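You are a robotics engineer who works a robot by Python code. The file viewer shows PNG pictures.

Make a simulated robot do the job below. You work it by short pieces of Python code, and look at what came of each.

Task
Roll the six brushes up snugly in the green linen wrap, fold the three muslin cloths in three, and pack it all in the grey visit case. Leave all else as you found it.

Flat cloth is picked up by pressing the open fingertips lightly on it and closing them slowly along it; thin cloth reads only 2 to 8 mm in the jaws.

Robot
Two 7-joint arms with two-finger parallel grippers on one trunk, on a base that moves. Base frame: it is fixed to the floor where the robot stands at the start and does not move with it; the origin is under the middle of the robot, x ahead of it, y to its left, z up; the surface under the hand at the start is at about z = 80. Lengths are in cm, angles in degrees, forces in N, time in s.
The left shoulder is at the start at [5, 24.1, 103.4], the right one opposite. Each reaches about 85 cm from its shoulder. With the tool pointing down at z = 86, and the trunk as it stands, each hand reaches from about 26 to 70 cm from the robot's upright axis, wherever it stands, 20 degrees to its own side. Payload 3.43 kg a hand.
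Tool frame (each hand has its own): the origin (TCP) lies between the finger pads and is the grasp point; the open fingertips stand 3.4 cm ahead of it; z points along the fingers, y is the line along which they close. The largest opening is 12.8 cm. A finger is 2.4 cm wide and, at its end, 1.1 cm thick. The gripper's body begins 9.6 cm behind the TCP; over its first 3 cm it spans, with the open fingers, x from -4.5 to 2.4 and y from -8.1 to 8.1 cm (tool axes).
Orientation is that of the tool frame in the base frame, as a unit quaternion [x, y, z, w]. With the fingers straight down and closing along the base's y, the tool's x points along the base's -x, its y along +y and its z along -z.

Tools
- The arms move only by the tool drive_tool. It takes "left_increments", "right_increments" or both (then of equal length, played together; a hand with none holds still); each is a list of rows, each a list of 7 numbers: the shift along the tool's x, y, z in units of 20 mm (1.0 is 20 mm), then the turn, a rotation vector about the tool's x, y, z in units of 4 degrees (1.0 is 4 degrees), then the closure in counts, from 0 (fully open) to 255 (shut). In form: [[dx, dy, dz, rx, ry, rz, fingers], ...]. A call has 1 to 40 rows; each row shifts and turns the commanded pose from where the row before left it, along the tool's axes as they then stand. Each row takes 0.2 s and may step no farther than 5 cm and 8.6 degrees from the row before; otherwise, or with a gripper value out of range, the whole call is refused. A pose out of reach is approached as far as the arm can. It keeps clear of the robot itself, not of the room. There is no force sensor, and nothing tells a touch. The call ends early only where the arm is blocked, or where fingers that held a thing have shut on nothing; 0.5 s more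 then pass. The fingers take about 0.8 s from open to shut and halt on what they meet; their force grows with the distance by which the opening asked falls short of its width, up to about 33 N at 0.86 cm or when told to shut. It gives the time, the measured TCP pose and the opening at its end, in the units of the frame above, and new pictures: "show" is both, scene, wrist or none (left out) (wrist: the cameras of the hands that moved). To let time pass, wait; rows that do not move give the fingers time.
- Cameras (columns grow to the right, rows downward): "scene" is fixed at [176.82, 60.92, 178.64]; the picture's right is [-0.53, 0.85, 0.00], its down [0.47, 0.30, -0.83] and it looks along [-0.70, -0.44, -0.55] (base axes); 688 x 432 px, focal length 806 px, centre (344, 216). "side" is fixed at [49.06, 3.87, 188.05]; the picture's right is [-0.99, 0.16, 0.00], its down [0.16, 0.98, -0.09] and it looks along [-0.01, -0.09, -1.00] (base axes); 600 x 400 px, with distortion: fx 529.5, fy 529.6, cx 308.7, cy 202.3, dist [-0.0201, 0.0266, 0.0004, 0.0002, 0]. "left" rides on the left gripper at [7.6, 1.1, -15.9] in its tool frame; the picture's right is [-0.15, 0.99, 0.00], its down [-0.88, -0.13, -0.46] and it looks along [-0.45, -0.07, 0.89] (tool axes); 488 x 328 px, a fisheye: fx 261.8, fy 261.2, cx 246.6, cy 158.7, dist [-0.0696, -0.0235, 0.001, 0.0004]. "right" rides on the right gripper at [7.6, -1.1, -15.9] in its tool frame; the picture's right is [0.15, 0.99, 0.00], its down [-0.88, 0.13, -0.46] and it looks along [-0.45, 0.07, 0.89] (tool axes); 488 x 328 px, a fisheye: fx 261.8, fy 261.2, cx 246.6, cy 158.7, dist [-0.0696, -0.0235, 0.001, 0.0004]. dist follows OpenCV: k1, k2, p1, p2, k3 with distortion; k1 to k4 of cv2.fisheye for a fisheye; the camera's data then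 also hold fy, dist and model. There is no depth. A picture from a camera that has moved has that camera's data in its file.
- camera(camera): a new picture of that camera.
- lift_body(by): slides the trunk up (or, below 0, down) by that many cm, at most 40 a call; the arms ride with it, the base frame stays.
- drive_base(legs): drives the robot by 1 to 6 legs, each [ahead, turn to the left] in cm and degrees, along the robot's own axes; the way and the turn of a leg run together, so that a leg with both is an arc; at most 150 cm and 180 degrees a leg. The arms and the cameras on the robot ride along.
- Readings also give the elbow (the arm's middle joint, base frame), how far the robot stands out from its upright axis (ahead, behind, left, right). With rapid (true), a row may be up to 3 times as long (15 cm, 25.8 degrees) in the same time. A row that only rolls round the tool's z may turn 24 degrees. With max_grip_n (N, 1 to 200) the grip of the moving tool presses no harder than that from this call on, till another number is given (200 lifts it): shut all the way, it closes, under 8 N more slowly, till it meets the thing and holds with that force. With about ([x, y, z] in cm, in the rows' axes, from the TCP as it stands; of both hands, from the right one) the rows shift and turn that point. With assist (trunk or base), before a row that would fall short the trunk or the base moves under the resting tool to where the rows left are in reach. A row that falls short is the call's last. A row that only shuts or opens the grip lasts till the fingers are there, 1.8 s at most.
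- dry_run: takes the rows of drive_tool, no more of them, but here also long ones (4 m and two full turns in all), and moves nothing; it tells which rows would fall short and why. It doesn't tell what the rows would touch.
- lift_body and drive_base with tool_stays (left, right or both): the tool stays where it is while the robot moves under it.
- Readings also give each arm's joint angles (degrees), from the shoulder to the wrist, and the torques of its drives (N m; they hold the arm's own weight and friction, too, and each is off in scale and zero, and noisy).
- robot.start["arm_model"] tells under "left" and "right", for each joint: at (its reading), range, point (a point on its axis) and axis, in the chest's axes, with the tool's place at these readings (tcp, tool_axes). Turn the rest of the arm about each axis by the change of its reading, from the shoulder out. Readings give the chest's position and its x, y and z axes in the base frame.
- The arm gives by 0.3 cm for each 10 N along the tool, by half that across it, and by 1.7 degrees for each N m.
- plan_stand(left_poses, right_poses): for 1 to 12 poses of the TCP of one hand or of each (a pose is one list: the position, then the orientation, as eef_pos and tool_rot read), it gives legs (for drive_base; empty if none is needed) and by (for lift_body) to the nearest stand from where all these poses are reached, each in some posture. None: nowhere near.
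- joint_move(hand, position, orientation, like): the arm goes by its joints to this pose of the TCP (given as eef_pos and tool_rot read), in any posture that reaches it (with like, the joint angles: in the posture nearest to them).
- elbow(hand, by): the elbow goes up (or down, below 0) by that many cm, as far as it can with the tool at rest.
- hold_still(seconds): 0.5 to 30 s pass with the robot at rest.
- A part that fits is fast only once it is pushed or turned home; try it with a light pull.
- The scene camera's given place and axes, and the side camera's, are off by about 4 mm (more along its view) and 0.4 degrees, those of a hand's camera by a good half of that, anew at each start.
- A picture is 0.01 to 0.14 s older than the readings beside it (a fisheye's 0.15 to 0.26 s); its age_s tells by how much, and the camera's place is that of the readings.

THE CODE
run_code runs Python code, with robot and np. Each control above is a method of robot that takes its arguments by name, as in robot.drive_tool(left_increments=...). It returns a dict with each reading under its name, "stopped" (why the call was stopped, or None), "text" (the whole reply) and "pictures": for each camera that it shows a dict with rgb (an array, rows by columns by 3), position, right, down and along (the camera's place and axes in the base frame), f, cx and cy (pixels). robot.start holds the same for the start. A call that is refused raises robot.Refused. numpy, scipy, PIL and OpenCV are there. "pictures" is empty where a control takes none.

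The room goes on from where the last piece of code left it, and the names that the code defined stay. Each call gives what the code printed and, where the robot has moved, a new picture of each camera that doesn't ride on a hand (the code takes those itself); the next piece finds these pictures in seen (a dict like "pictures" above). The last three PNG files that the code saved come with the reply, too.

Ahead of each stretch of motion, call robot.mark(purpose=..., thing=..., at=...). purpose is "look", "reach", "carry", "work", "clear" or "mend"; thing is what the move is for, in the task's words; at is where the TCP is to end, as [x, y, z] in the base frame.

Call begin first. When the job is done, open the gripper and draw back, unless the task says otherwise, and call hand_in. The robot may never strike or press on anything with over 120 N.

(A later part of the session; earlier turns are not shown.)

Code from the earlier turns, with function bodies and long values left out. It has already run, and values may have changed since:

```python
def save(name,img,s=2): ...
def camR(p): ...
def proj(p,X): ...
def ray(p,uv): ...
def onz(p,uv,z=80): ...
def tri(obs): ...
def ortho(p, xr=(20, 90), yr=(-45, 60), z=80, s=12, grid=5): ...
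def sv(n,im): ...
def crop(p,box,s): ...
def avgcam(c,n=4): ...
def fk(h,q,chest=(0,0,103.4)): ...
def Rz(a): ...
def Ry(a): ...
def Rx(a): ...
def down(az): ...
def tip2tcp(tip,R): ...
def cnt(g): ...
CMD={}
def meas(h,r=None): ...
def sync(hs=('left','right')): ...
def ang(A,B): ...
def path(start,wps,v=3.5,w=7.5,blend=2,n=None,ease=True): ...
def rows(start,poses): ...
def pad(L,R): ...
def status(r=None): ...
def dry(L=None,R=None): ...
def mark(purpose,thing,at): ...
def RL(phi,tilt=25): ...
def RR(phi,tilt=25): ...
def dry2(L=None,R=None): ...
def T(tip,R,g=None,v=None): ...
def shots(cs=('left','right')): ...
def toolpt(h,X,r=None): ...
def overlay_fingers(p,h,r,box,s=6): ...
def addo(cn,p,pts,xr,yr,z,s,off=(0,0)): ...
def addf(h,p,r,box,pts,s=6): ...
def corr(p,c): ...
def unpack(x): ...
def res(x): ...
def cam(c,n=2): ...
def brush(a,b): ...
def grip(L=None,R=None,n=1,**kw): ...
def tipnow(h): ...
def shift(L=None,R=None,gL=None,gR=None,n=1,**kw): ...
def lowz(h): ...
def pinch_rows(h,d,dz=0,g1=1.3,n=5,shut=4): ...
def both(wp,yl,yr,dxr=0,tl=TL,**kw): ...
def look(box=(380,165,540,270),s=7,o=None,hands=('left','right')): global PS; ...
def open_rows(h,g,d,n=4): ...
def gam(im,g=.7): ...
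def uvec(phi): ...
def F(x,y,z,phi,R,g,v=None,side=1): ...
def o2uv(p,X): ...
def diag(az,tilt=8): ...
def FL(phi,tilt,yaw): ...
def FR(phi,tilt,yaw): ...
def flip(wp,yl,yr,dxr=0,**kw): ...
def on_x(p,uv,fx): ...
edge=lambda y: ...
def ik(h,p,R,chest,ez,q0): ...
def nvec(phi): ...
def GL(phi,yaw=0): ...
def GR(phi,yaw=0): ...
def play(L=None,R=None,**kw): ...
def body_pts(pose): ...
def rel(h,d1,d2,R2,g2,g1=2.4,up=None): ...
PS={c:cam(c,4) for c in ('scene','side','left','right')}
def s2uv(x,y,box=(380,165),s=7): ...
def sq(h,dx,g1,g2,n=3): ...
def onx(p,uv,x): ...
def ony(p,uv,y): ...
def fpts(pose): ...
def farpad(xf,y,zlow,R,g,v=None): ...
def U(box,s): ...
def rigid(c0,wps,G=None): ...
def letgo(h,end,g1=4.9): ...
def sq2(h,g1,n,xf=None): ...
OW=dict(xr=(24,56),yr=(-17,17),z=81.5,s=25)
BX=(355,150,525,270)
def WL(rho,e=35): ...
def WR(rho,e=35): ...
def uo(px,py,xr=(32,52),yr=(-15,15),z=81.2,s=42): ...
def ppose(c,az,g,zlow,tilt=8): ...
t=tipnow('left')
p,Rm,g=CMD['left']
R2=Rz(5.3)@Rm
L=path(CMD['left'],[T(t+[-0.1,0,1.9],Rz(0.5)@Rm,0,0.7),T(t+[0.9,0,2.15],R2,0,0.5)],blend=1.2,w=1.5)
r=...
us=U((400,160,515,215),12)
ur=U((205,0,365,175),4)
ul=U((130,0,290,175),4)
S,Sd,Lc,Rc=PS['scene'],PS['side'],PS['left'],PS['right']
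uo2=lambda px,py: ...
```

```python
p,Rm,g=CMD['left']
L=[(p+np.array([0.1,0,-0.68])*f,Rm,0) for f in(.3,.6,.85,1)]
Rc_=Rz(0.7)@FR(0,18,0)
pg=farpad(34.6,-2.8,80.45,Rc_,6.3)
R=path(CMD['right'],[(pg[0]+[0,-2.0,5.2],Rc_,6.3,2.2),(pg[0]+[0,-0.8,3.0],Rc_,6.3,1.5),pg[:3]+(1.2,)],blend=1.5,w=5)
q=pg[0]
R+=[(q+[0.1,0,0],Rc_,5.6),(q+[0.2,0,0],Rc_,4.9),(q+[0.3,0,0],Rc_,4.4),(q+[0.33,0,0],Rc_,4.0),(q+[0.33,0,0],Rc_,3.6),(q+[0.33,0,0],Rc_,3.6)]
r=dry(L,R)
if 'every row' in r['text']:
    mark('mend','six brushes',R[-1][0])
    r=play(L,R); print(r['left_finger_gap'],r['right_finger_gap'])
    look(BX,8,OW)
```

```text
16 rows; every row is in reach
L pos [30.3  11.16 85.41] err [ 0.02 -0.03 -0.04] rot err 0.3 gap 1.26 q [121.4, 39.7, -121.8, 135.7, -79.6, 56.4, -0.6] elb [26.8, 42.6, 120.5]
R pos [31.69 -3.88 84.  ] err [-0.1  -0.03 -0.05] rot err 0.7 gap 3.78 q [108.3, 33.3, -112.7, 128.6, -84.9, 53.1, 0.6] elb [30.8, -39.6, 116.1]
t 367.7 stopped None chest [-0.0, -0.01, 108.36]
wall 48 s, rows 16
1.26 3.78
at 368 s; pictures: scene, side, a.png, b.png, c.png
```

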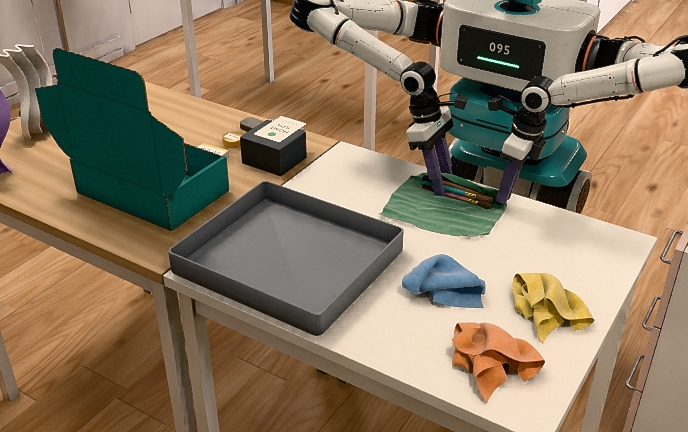

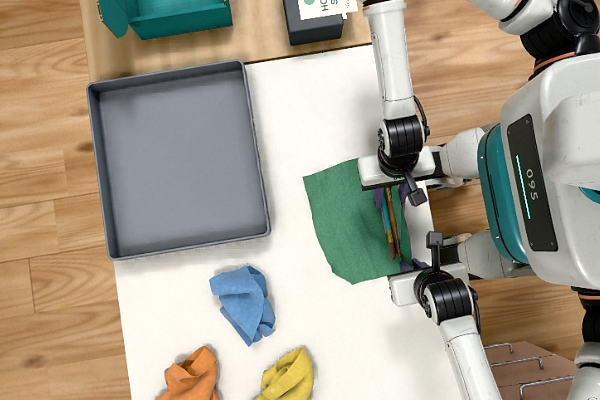

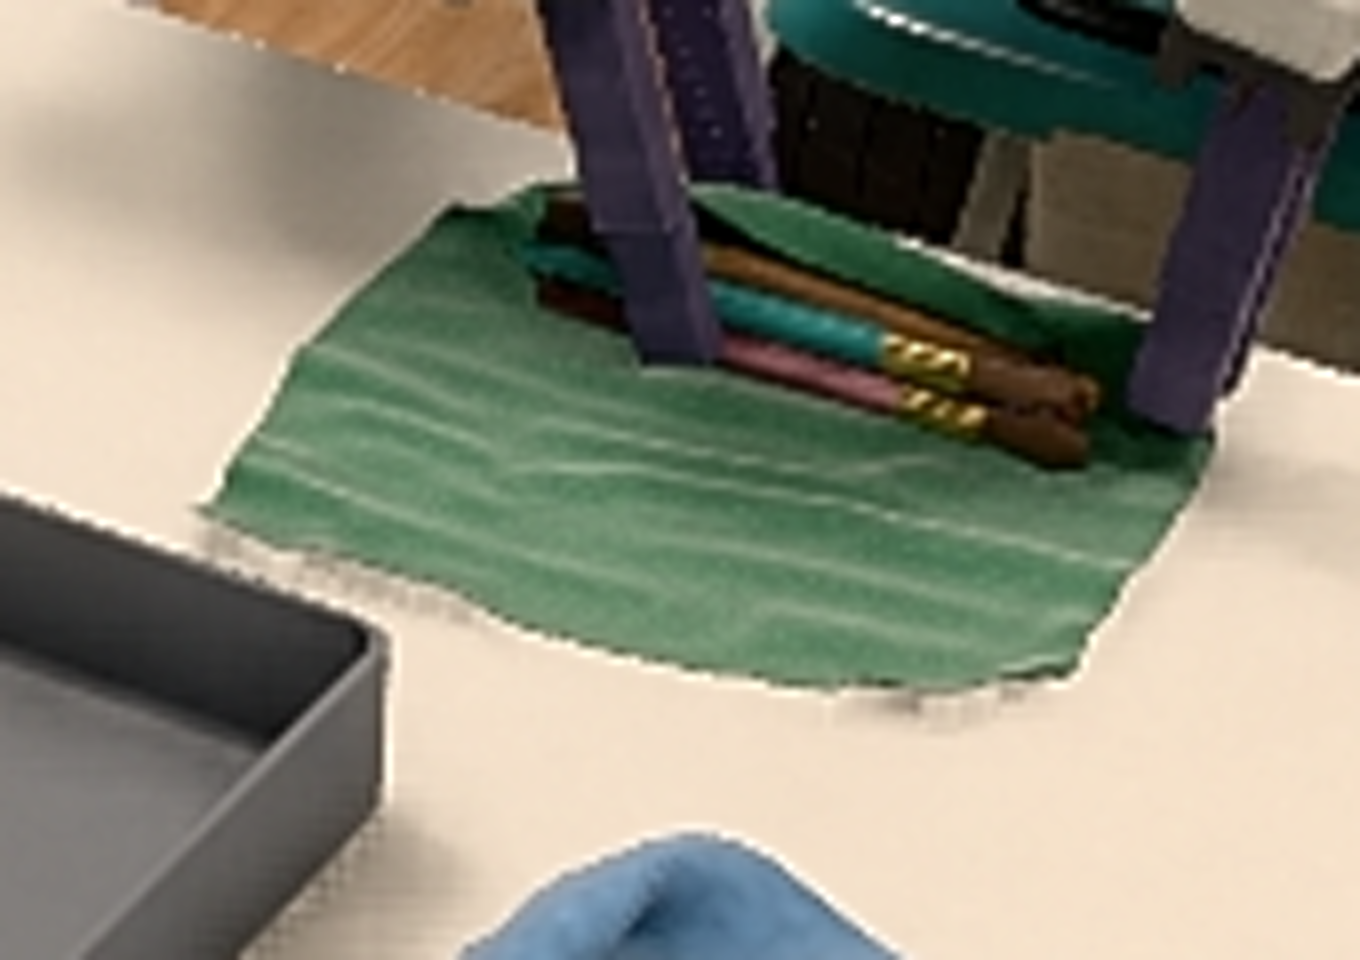

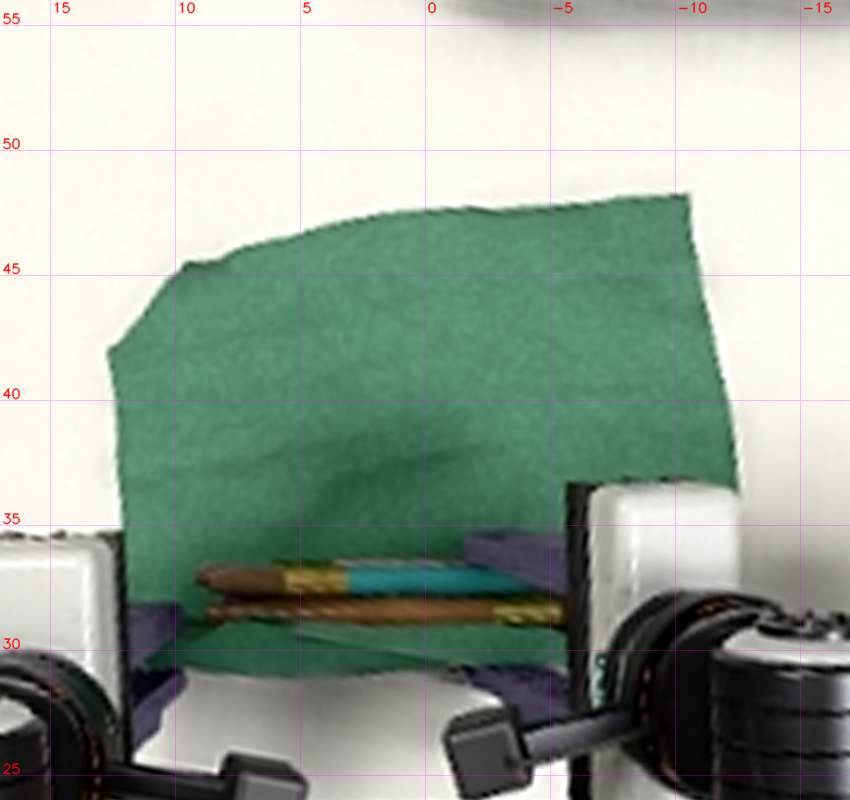

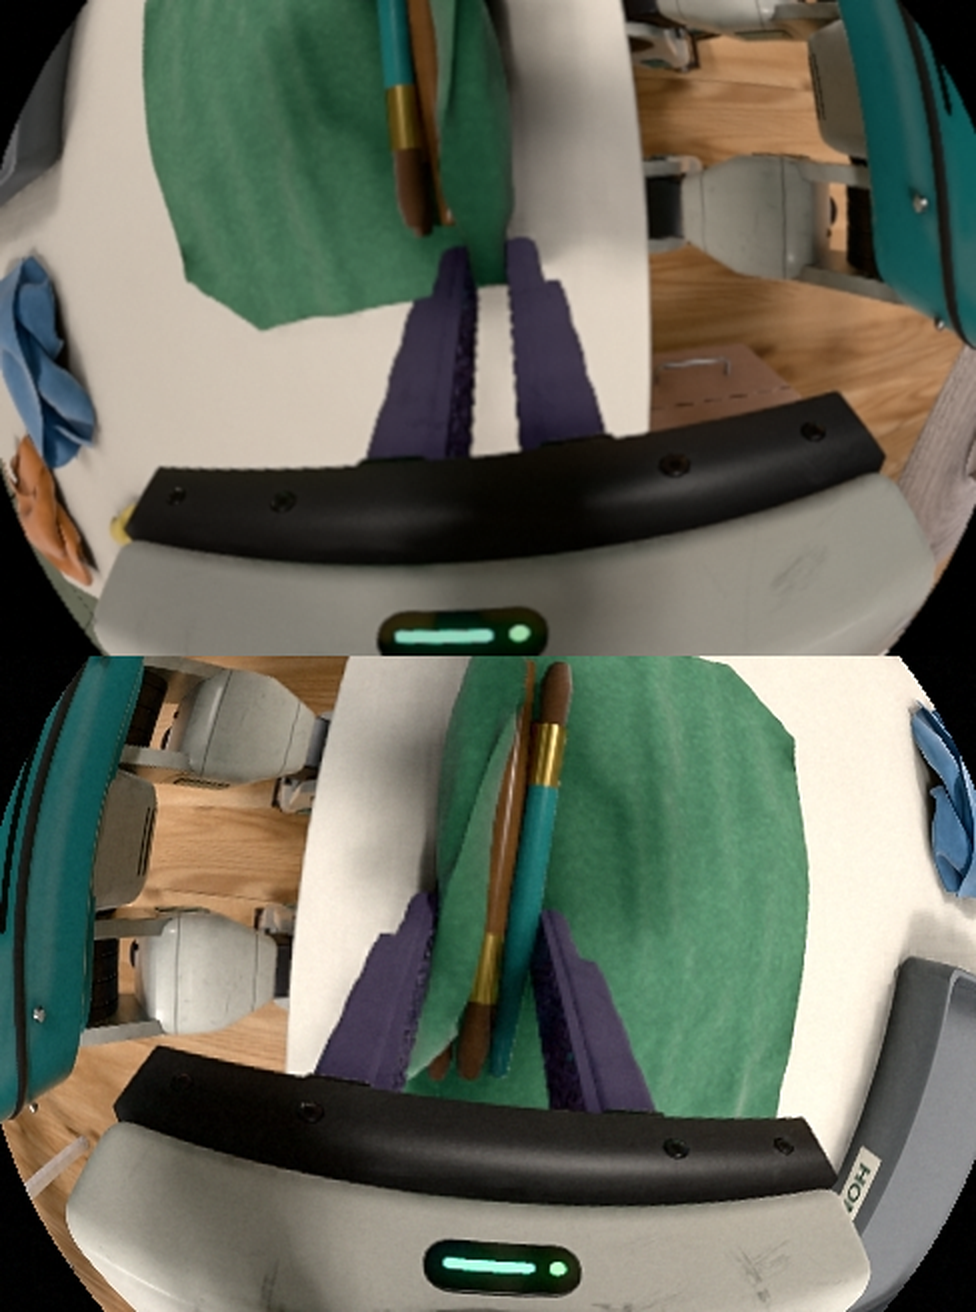

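```python
p,Rm,g=CMD['left']; t=tipnow('left')
a=[(p,Rm,1.9),(p,Rm,2.6),(p,Rm,2.6)]
L=a+path(a[-1],[T((t[0],12.5,82.15),Rm,2.6,0.8),T((28.65,12.7,82.15),Rm,2.6,0.9),T((28.65,9.95,82.15),Rm,2.6,0.6)],blend=1.0)
mark('mend','black brush',L[-1][0])
r=play(L)
look(BX,8,OW)
sv('b.png',gam(ortho(PS['side'],xr=(23,39),yr=(-14,14),z=82.5,s=48,grid=2),.75))
```

```text
L pos [28.69 10.52 85.4 ] err [ 0.06 -0.02 -0.1 ] rot err 0.4 gap 2.56 q [121.9, 38.1, -121.5, 138.3, -80.8, 55.4, 3.9] elb [27.2, 41.9, 121.0]
R pos [31.69 -3.87 84.  ] err [-0.1  -0.02 -0.05] rot err 0.7 gap 3.78 q [108.2, 33.2, -112.7, 128.6, -85.0, 53.0, 0.6] elb [30.8, -39.6, 116.1]
t 371.3 stopped None chest [0.01, -0.01, 108.41]
wall 42 s, rows 13
at 371 s; pictures: scene, side, a.png, c.png, b.png
```

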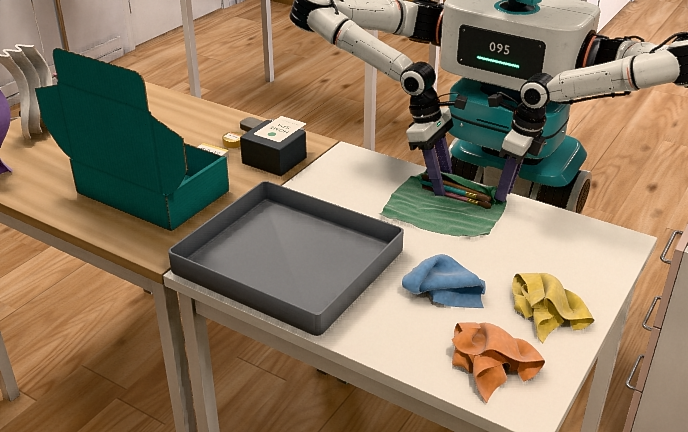

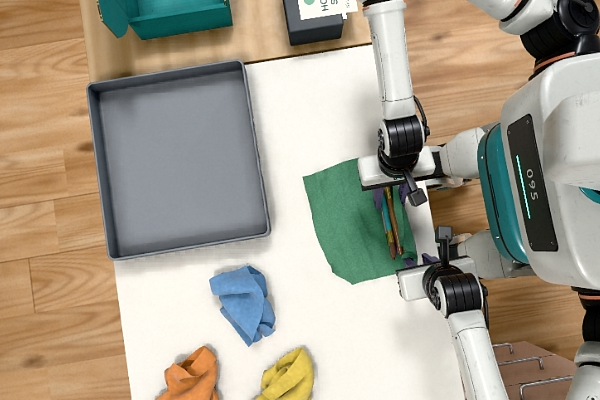

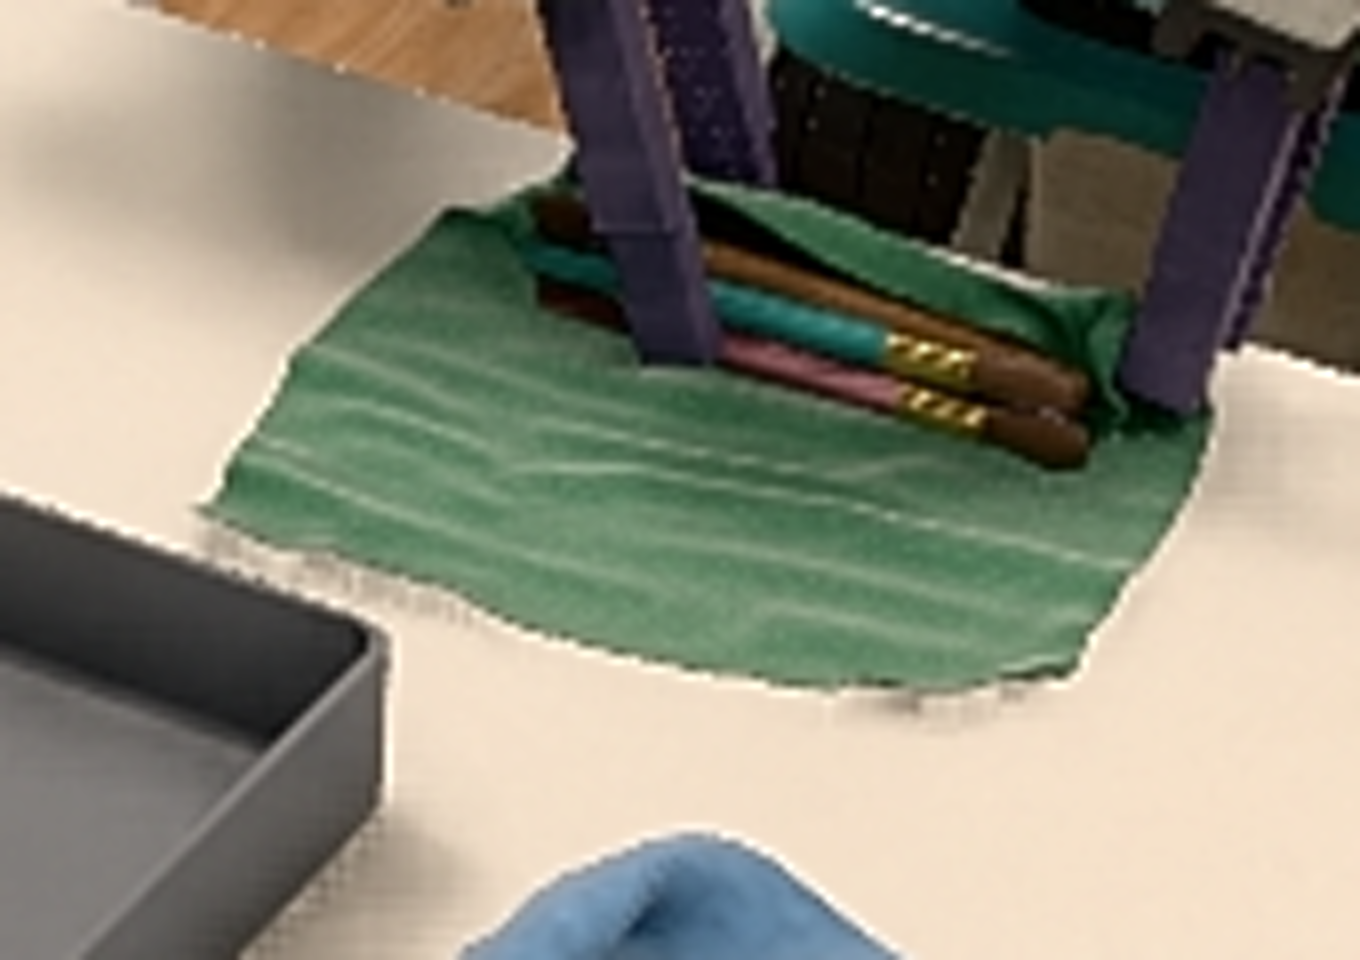

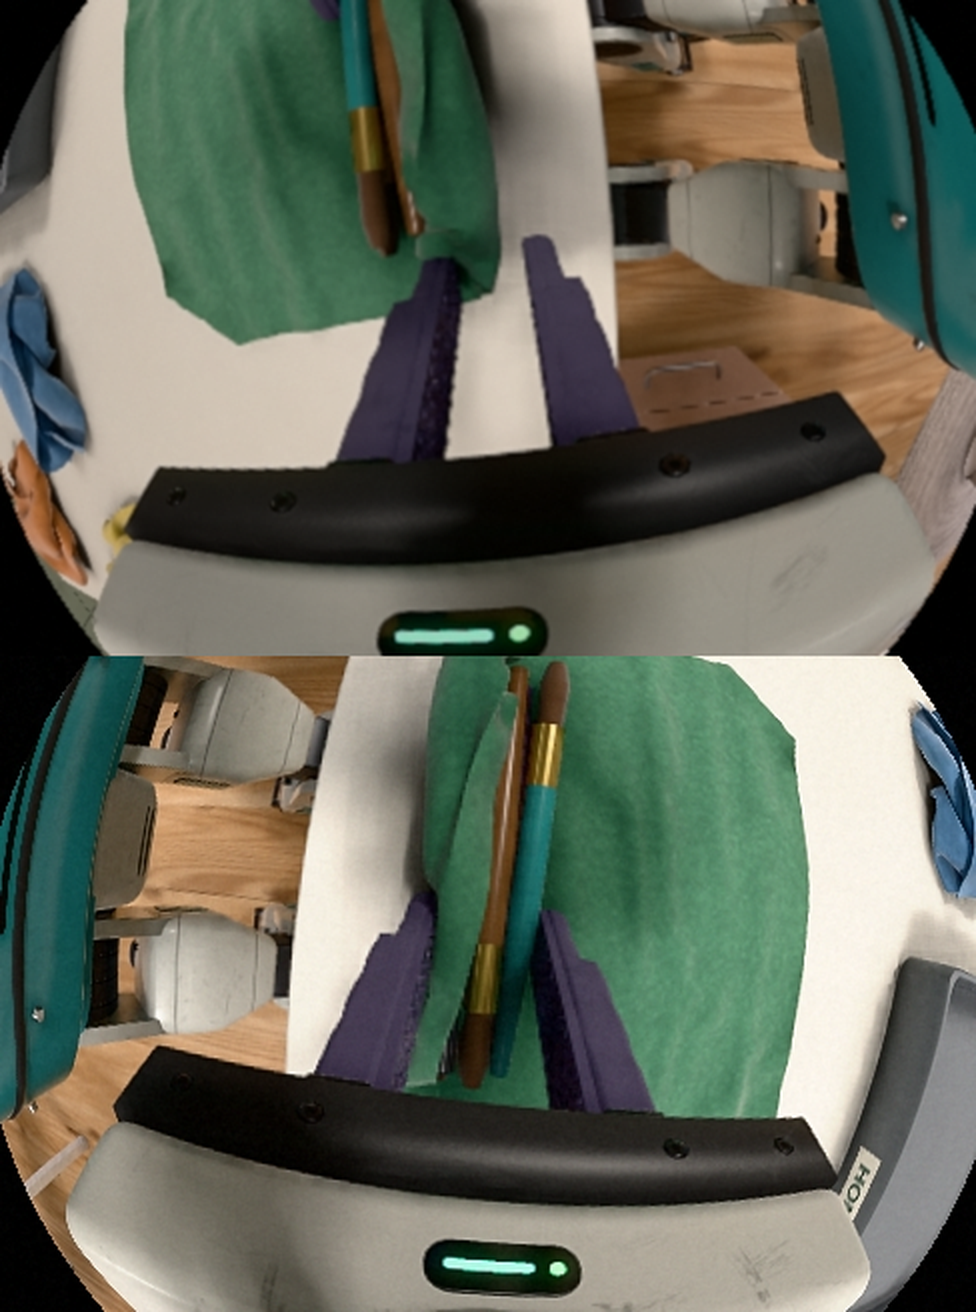

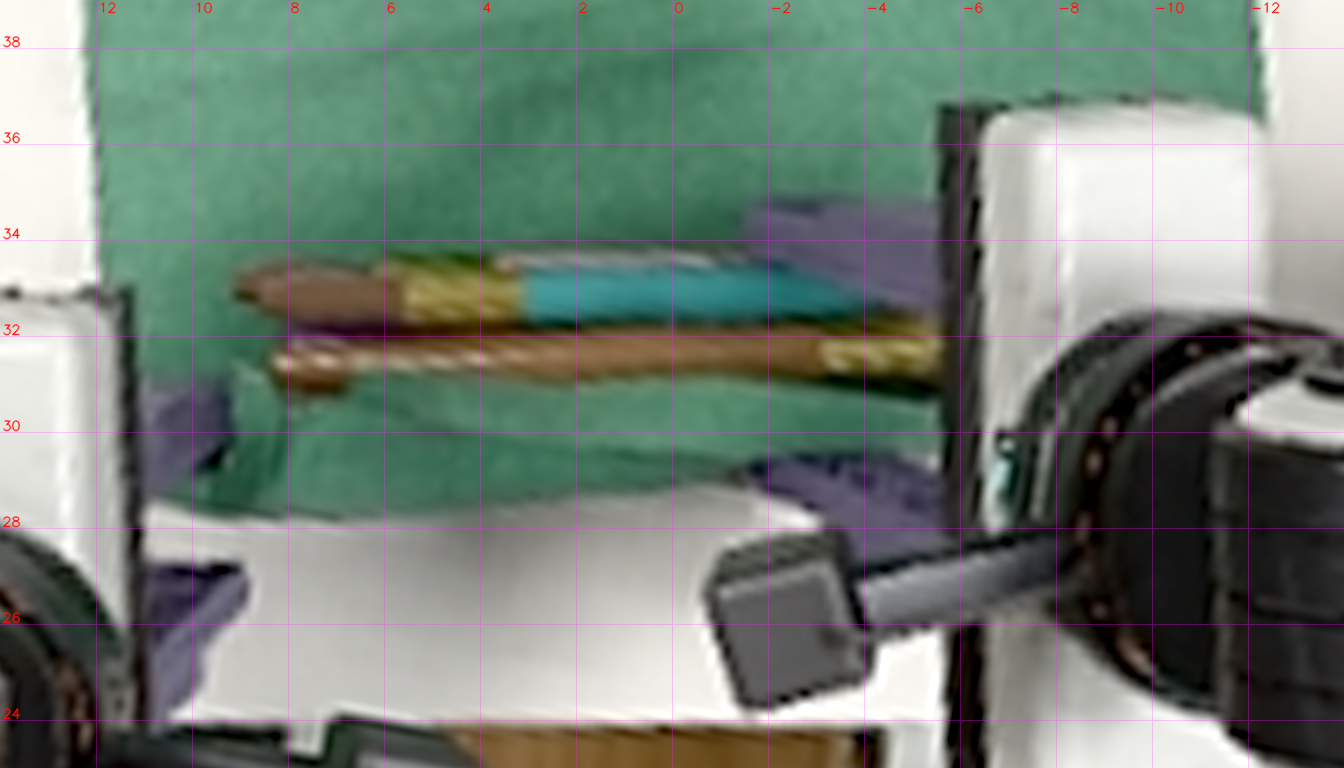

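```python
pl,Rl,gl=CMD['left']; pr,Rp,gr=CMD['right']
hl=ppose((43.8,8.3),-40,3.2,81.8,9); hr=ppose((46.0,-8.65),51,3.5,81.8,9)
L=path(CMD['left'],[(pl+[0,2.2,0.6],Rl,2.6,0.9),(pl+[2.5,4.0,4.0],Rl,3.0,2.0),(hl[0]+[-2,1.5,3],hl[1],3.2),hl[:3]+(1.5,)],blend=1.5,w=6)
b=[(pr,Rp,3.6)]*2+[(pr,Rp,4.3),(pr,Rp,5.0),(pr+[-0.1,0,0],Rp,5.8),(pr+[-0.2,0,0],Rp,6.0)]
R=b+path(b[-1],[(pr+[-0.2,-1.2,4.4],Rp,6.0,1.4),(pr+[4,-3,5.2],Rp,5,2.5),(hr[0]+[-1,0,2],hr[1],3.5),hr[:3]+(1.5,)],blend=1.5,w=6.5)
r=dry(L,R)
if 'every row' in r['text']:
    mark('reach','green linen wrap',hl[0])
    r=play(L,R)
    look(BX,8,OW)
    sv('b.png',gam(ortho(PS['side'],xr=(24,52),yr=(-16,16),z=82,s=36,grid=2),.75))
```

```text
21 rows; every row is in reach
L pos [43.36  8.59 85.26] err [-0.03 -0.05 -0.09] rot err 0.2 gap 3.28 q [119.6, 25.6, -124.5, 110.9, -76.2, 55.6, 35.4] elb [30.5, 36.0, 121.6]
R pos [45.63 -8.98 85.23] err [-0.04  0.08 -0.12] rot err 0.5 gap 3.57 q [111.9, 29.0, -116.9, 104.7, -77.2, 62.3, 18.5] elb [31.3, -37.6, 118.1]
t 375.9 stopped None chest [-0.0, 0.02, 108.44]
wall 21 s, rows 21
at 376 s; pictures: scene, side, a.png, c.png, b.png
```

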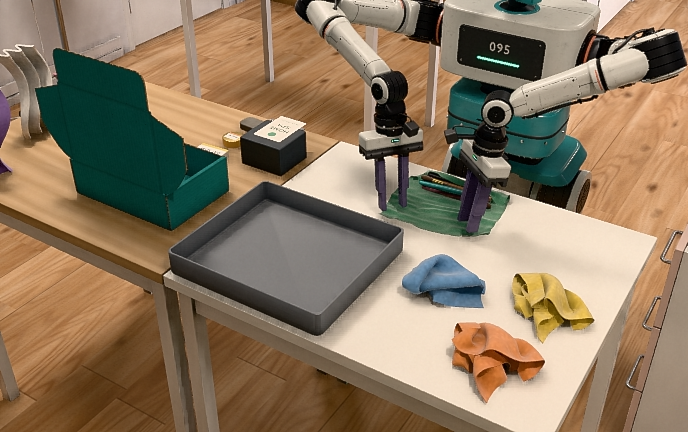

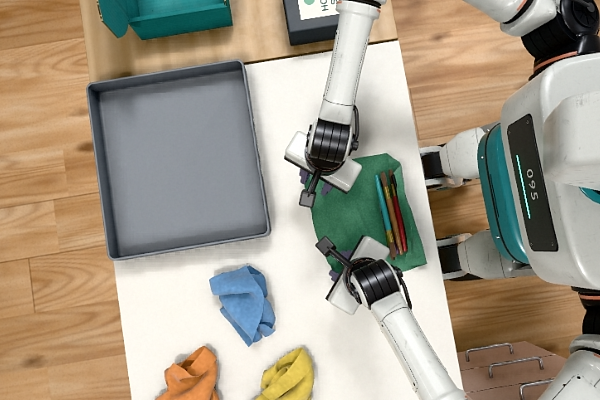

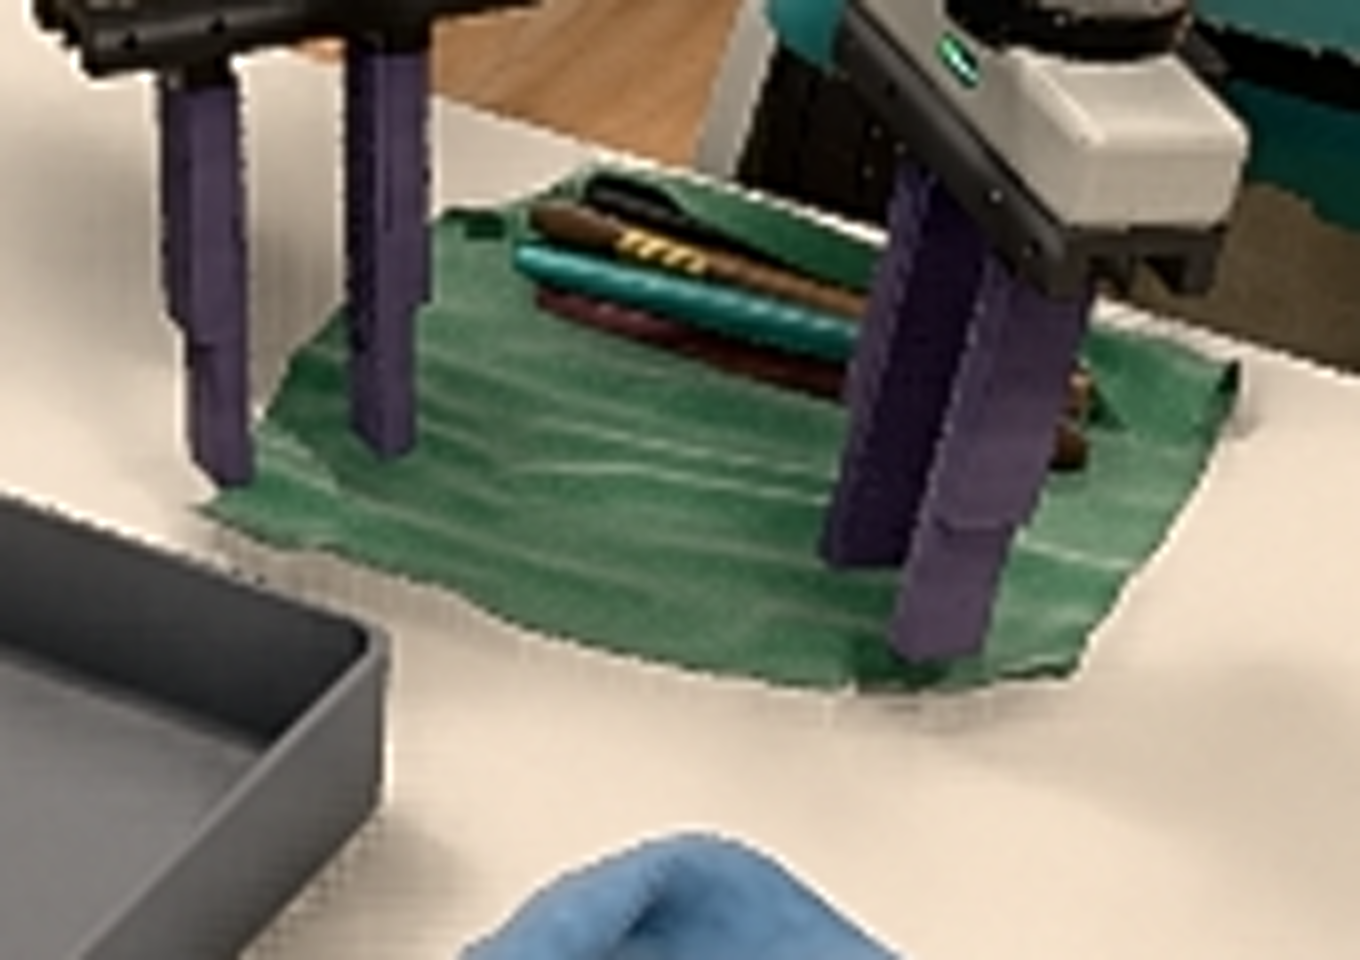

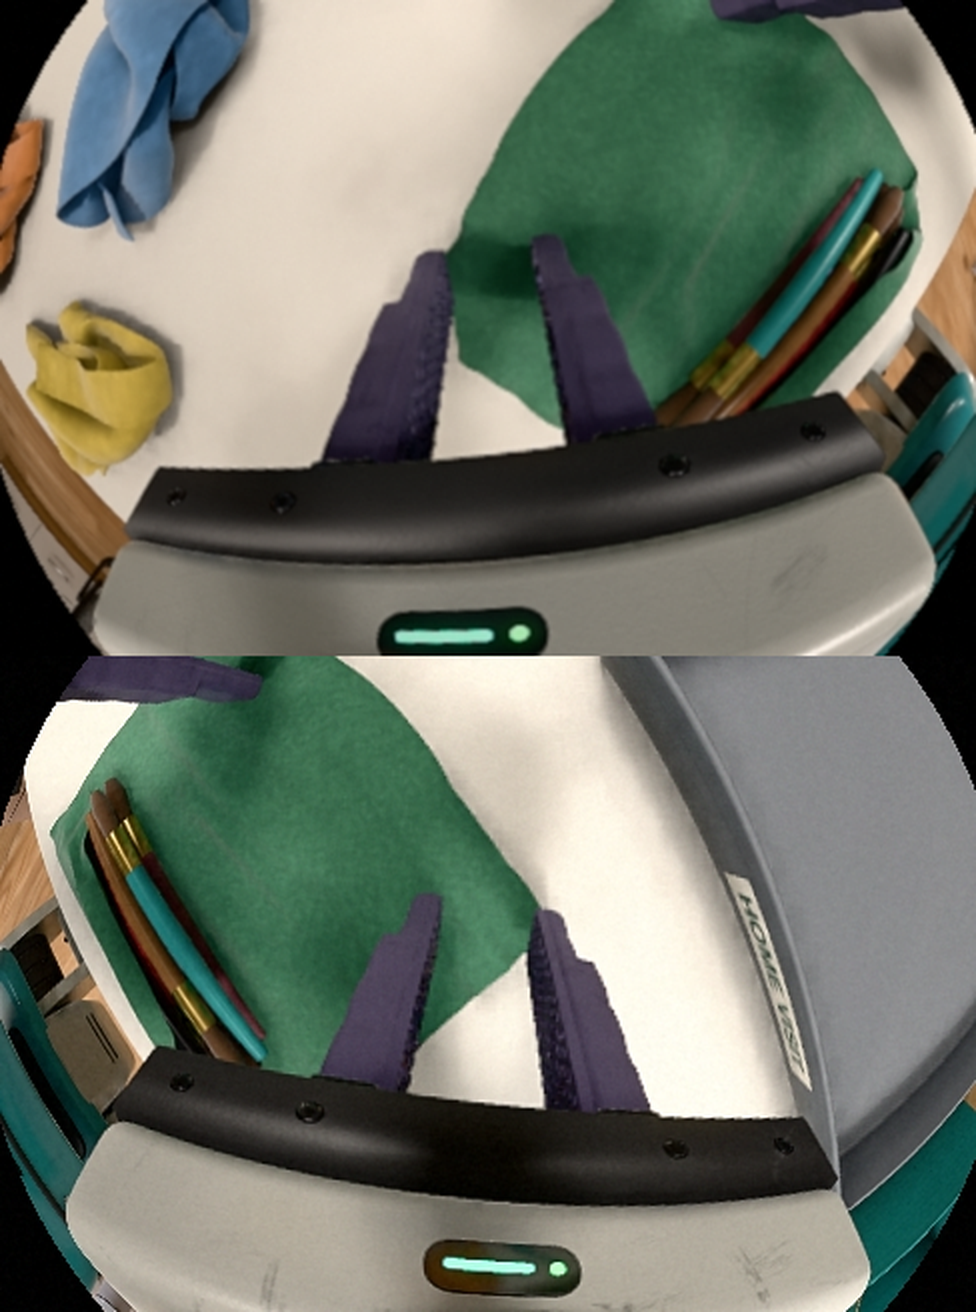

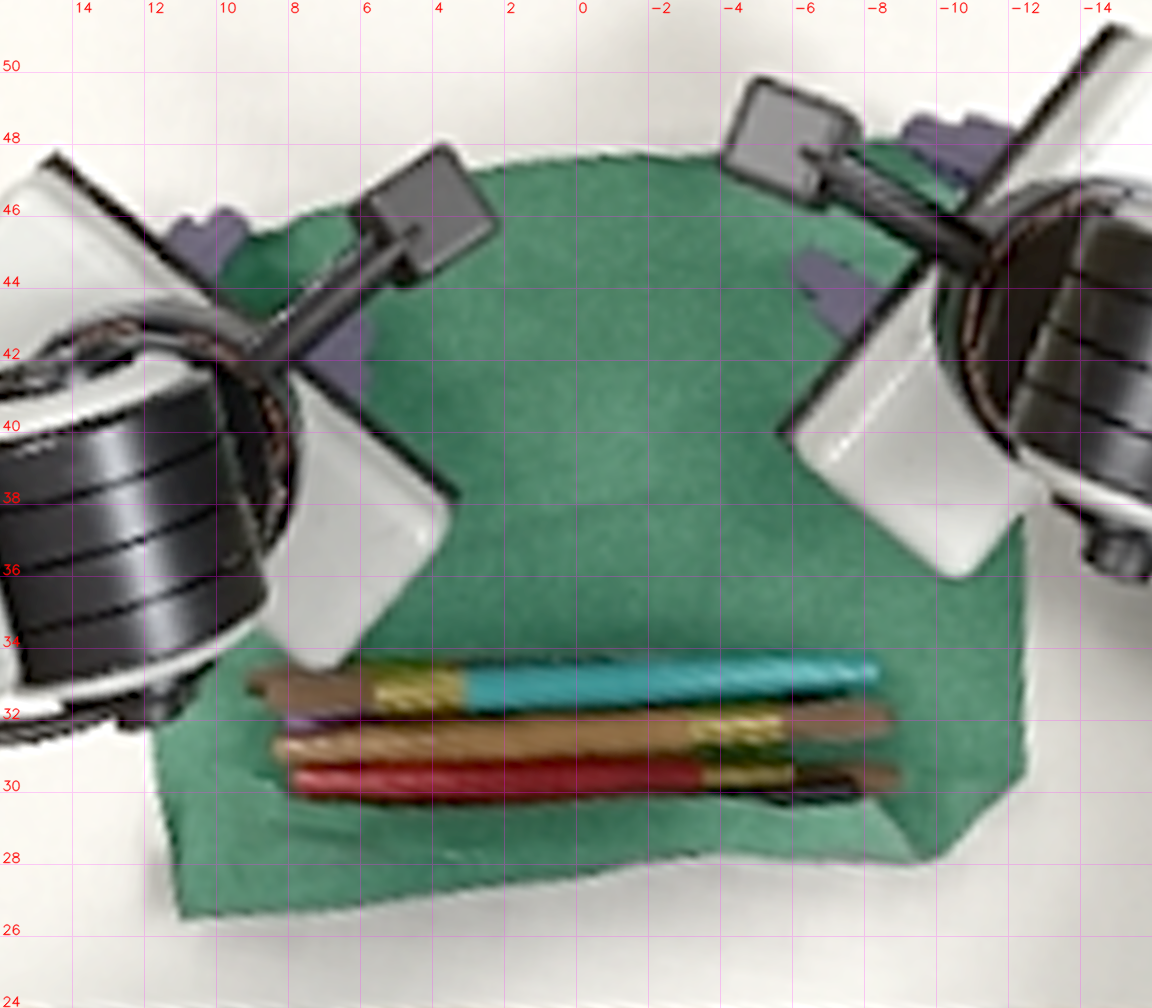

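```python
us=U(BX,8); Sd=PS['side']
uo3=lambda px,py:proj(Sd,np.array([52-py/36,16-px/36,82.0]))
print('black right end',tri([(PS['scene'],us(588,188)),(Sd,uo3(856,787))]))
Rn=FR(0,15,0); g=3.7
def npad(xn,y,zlow,R,g,v=None): return farpad(xn+g,y,zlow,R,g,v)
p0=npad(30.9,-10.3,82.2,Rn,g); p1=npad(30.9,-6.75,82.2,Rn,g)
R=path(CMD['right'],[(CMD['right'][0]+[-3,-1.5,3.0],None,g),(p0[0]+[1.5,-1.0,3.0],Rn,g),p0[:3]+(1.5,),p1[:3]+(0.6,)],blend=1.3,w=6.5)
Rg=Rz(4)@FL(0,14,0)
pg=farpad(29.75,10.8,84.3,Rg,3.2)
L=path(CMD['left'],[(CMD['left'][0]+[-3,2,4],None,3.2),(pg[0]+[1.5,1.0,1.5],Rg,3.2),pg[:3]+(1.5,)],blend=1.5,w=6.5)
r=dry(L,R)
if 'every row' in r['text']:
    mark('mend','black brush',p1[0])
    r=play(L,R)
    look(BX,8,OW)
    sv('b.png',gam(ortho(PS['side'],xr=(23,39),yr=(-14,14),z=81.5,s=48,grid=2),.75))
```

```text
black right end (array([30.34151324, -7.71750462, 83.01462331]), [0.06, 0.06])
17 rows; every row is in reach
L pos [28.14 11.56 87.84] err [ 0.05 -0.06 -0.05] rot err 0.3 gap 3.28 q [125.6, 46.4, -120.6, 141.7, -77.4, 55.7, 0.8] elb [24.0, 45.4, 120.7]
R pos [32.65 -7.62 85.74] err [-0.1   0.01 -0.05] rot err 0.8 gap 3.57 q [112.3, 39.1, -113.3, 129.2, -79.4, 57.6, -5.7] elb [28.6, -42.2, 117.2]
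t 379.6 stopped None chest [0.0, -0.0, 108.37]
wall 13 s, rows 17
at 380 s; pictures: scene, side, a.png, c.png, b.png
```

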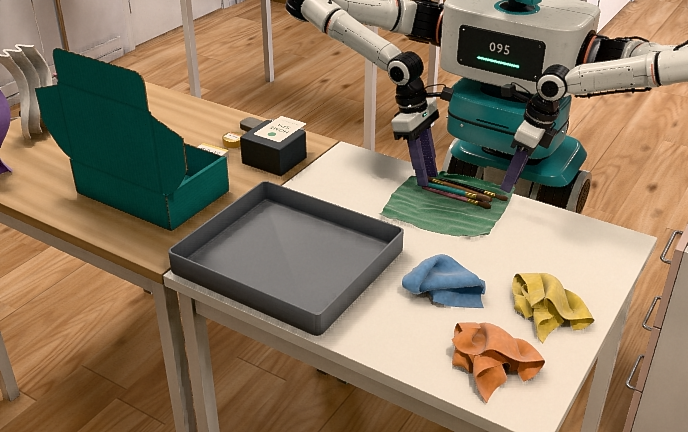

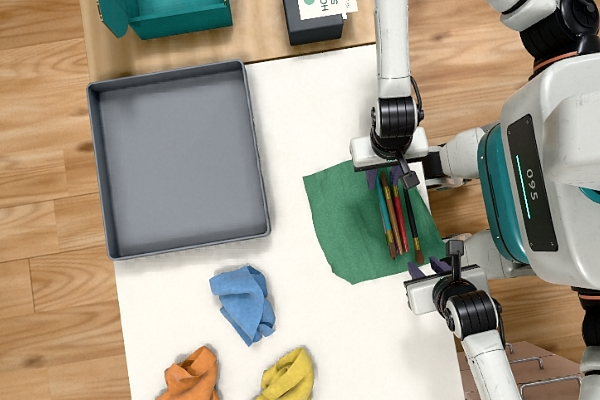

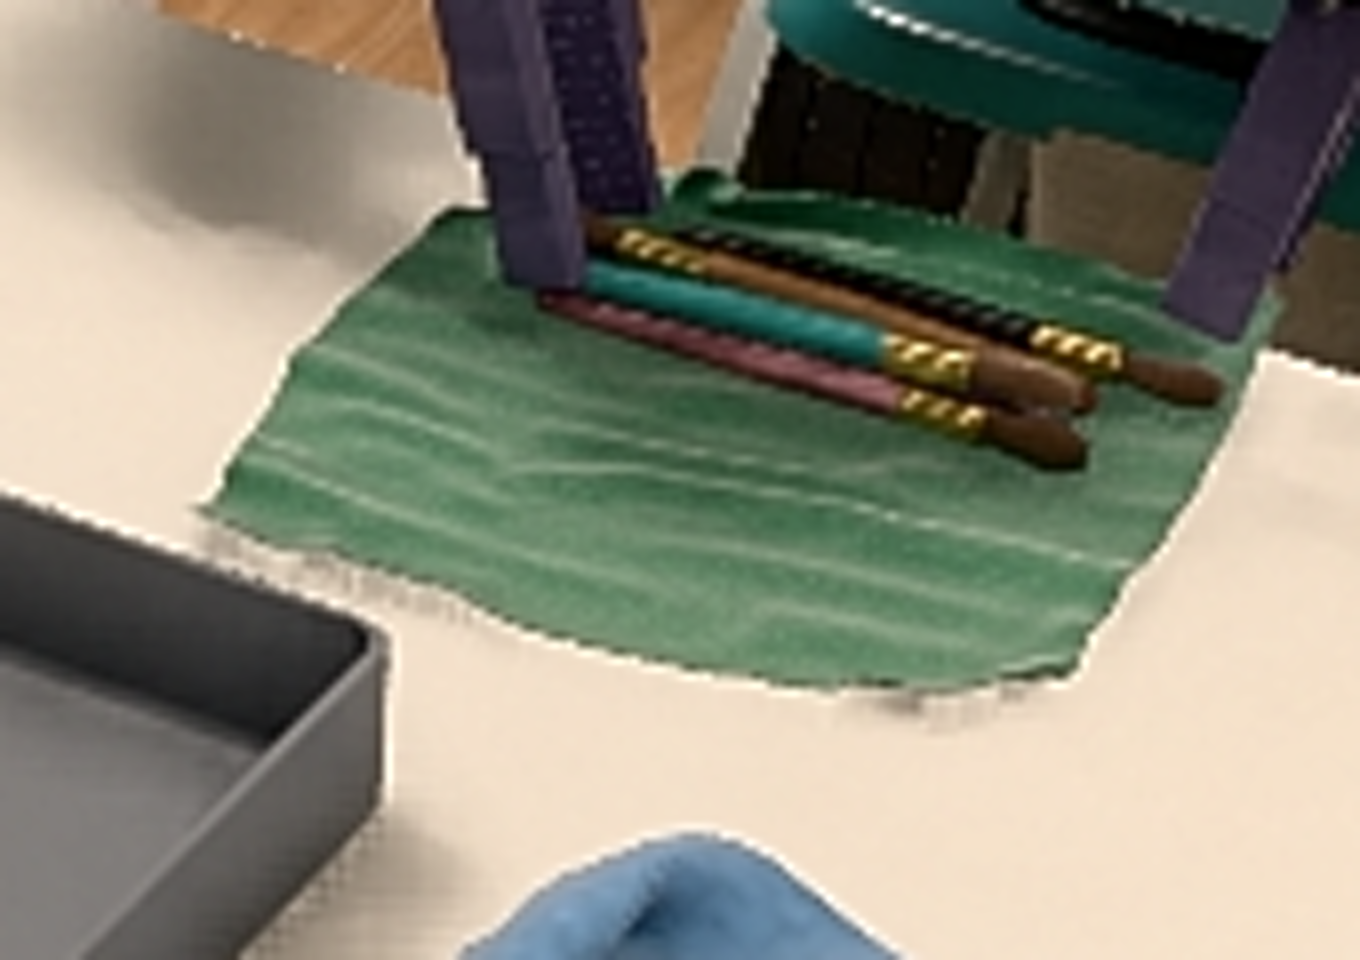

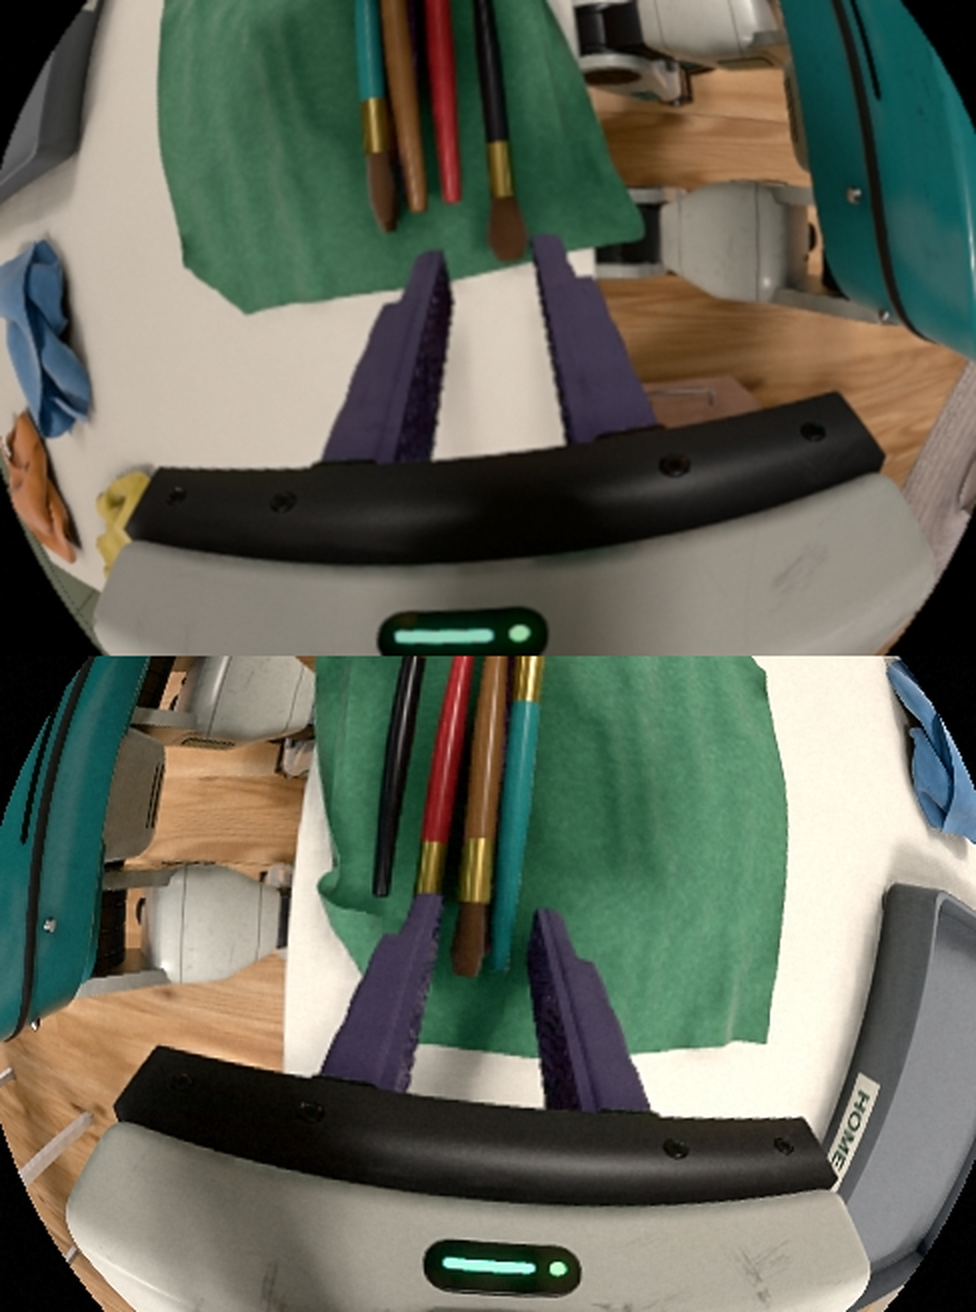

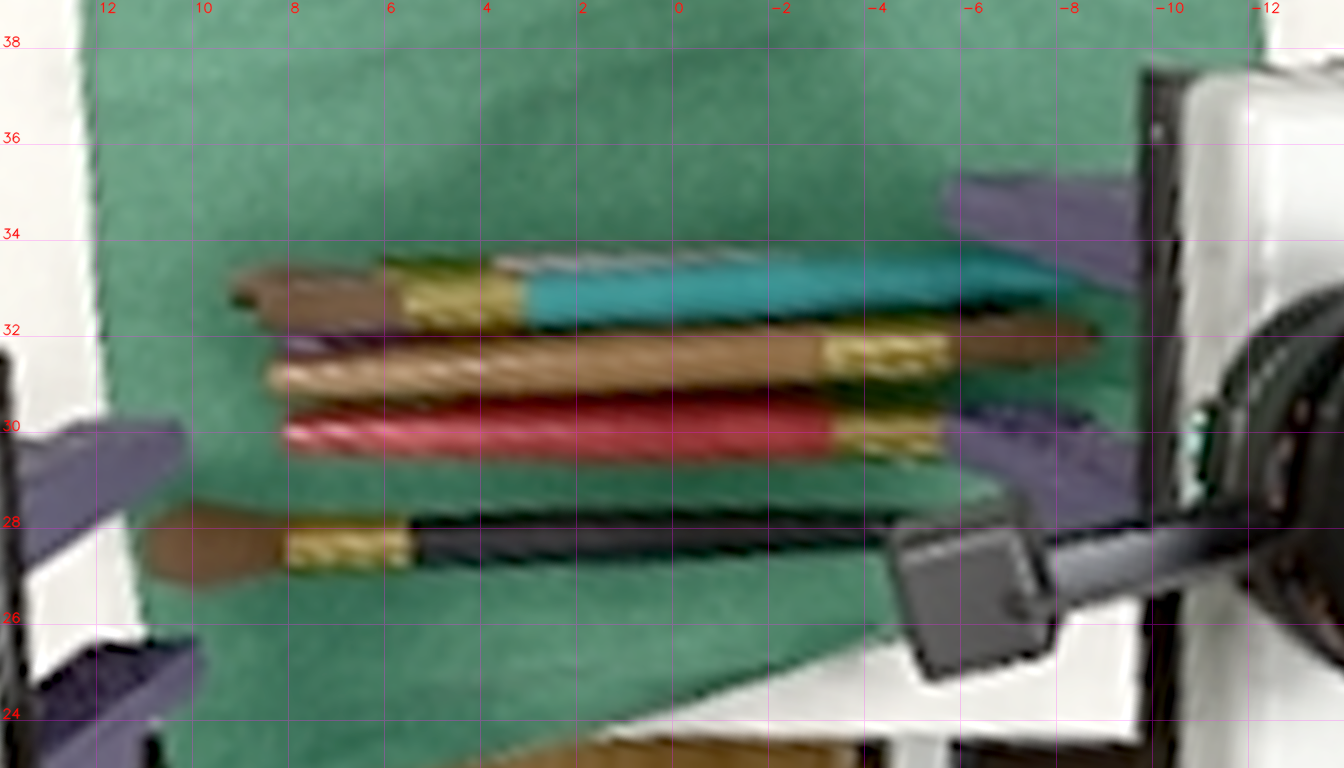

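```python
Rg=Rz(1.2)@FL(0,10,0)
pg=farpad(27.7+1.5,10.85,80.4,Rg,3.0)
L=path(CMD['left'],[(pg[0]+[0,0.2,2.0],Rg,3.0,1.3),pg[:3]+(1.0,)],blend=1.2,w=4)
L+=[(pg[0],Rg,2.4),(pg[0],Rg,0),(pg[0],Rg,0),(pg[0],Rg,0)]
Rc_=Rz(1)@FR(0,18,0)
pc=farpad(34.6,-2.5,85.0,Rc_,6.0)
R=path(CMD['right'],[(CMD['right'][0]+[0,-0.6,2.6],None,3.7,1.2),pc[:3]+(1.5,)],blend=1.5,w=4)
r=dry(L,R)
if 'every row' in r['text']:
    mark('mend','black brush',pg[0])
    r=play(L,R); print(r['left_finger_gap'],lowz('left'))
    look(BX,8,OW)
    sv('b.png',gam(ortho(PS['side'],xr=(18,39),yr=(-15,15),z=81.5,s=44,grid=2),.75))
```

```text
9 rows; every row is in reach
L pos [27.68 11.41 83.93] err [-0.01 -0.03 -0.03] rot err 0.3 gap 1.89 q [121.3, 39.1, -124.5, 140.8, -85.1, 53.7, 4.8] elb [27.0, 42.4, 120.4]
R pos [31.58 -3.5  88.63] err [-0.04  0.05  0.03] rot err 0.7 gap 6.07 q [113.5, 33.9, -108.1, 128.2, -75.6, 56.9, -2.1] elb [29.8, -39.8, 118.5]
t 382.1 stopped None chest [0.0, -0.0, 108.36]
wall 11 s, rows 9
1.89 [np.float64(80.38), np.float64(80.37)]
at 382 s; pictures: scene, side, a.png, c.png, b.png
```

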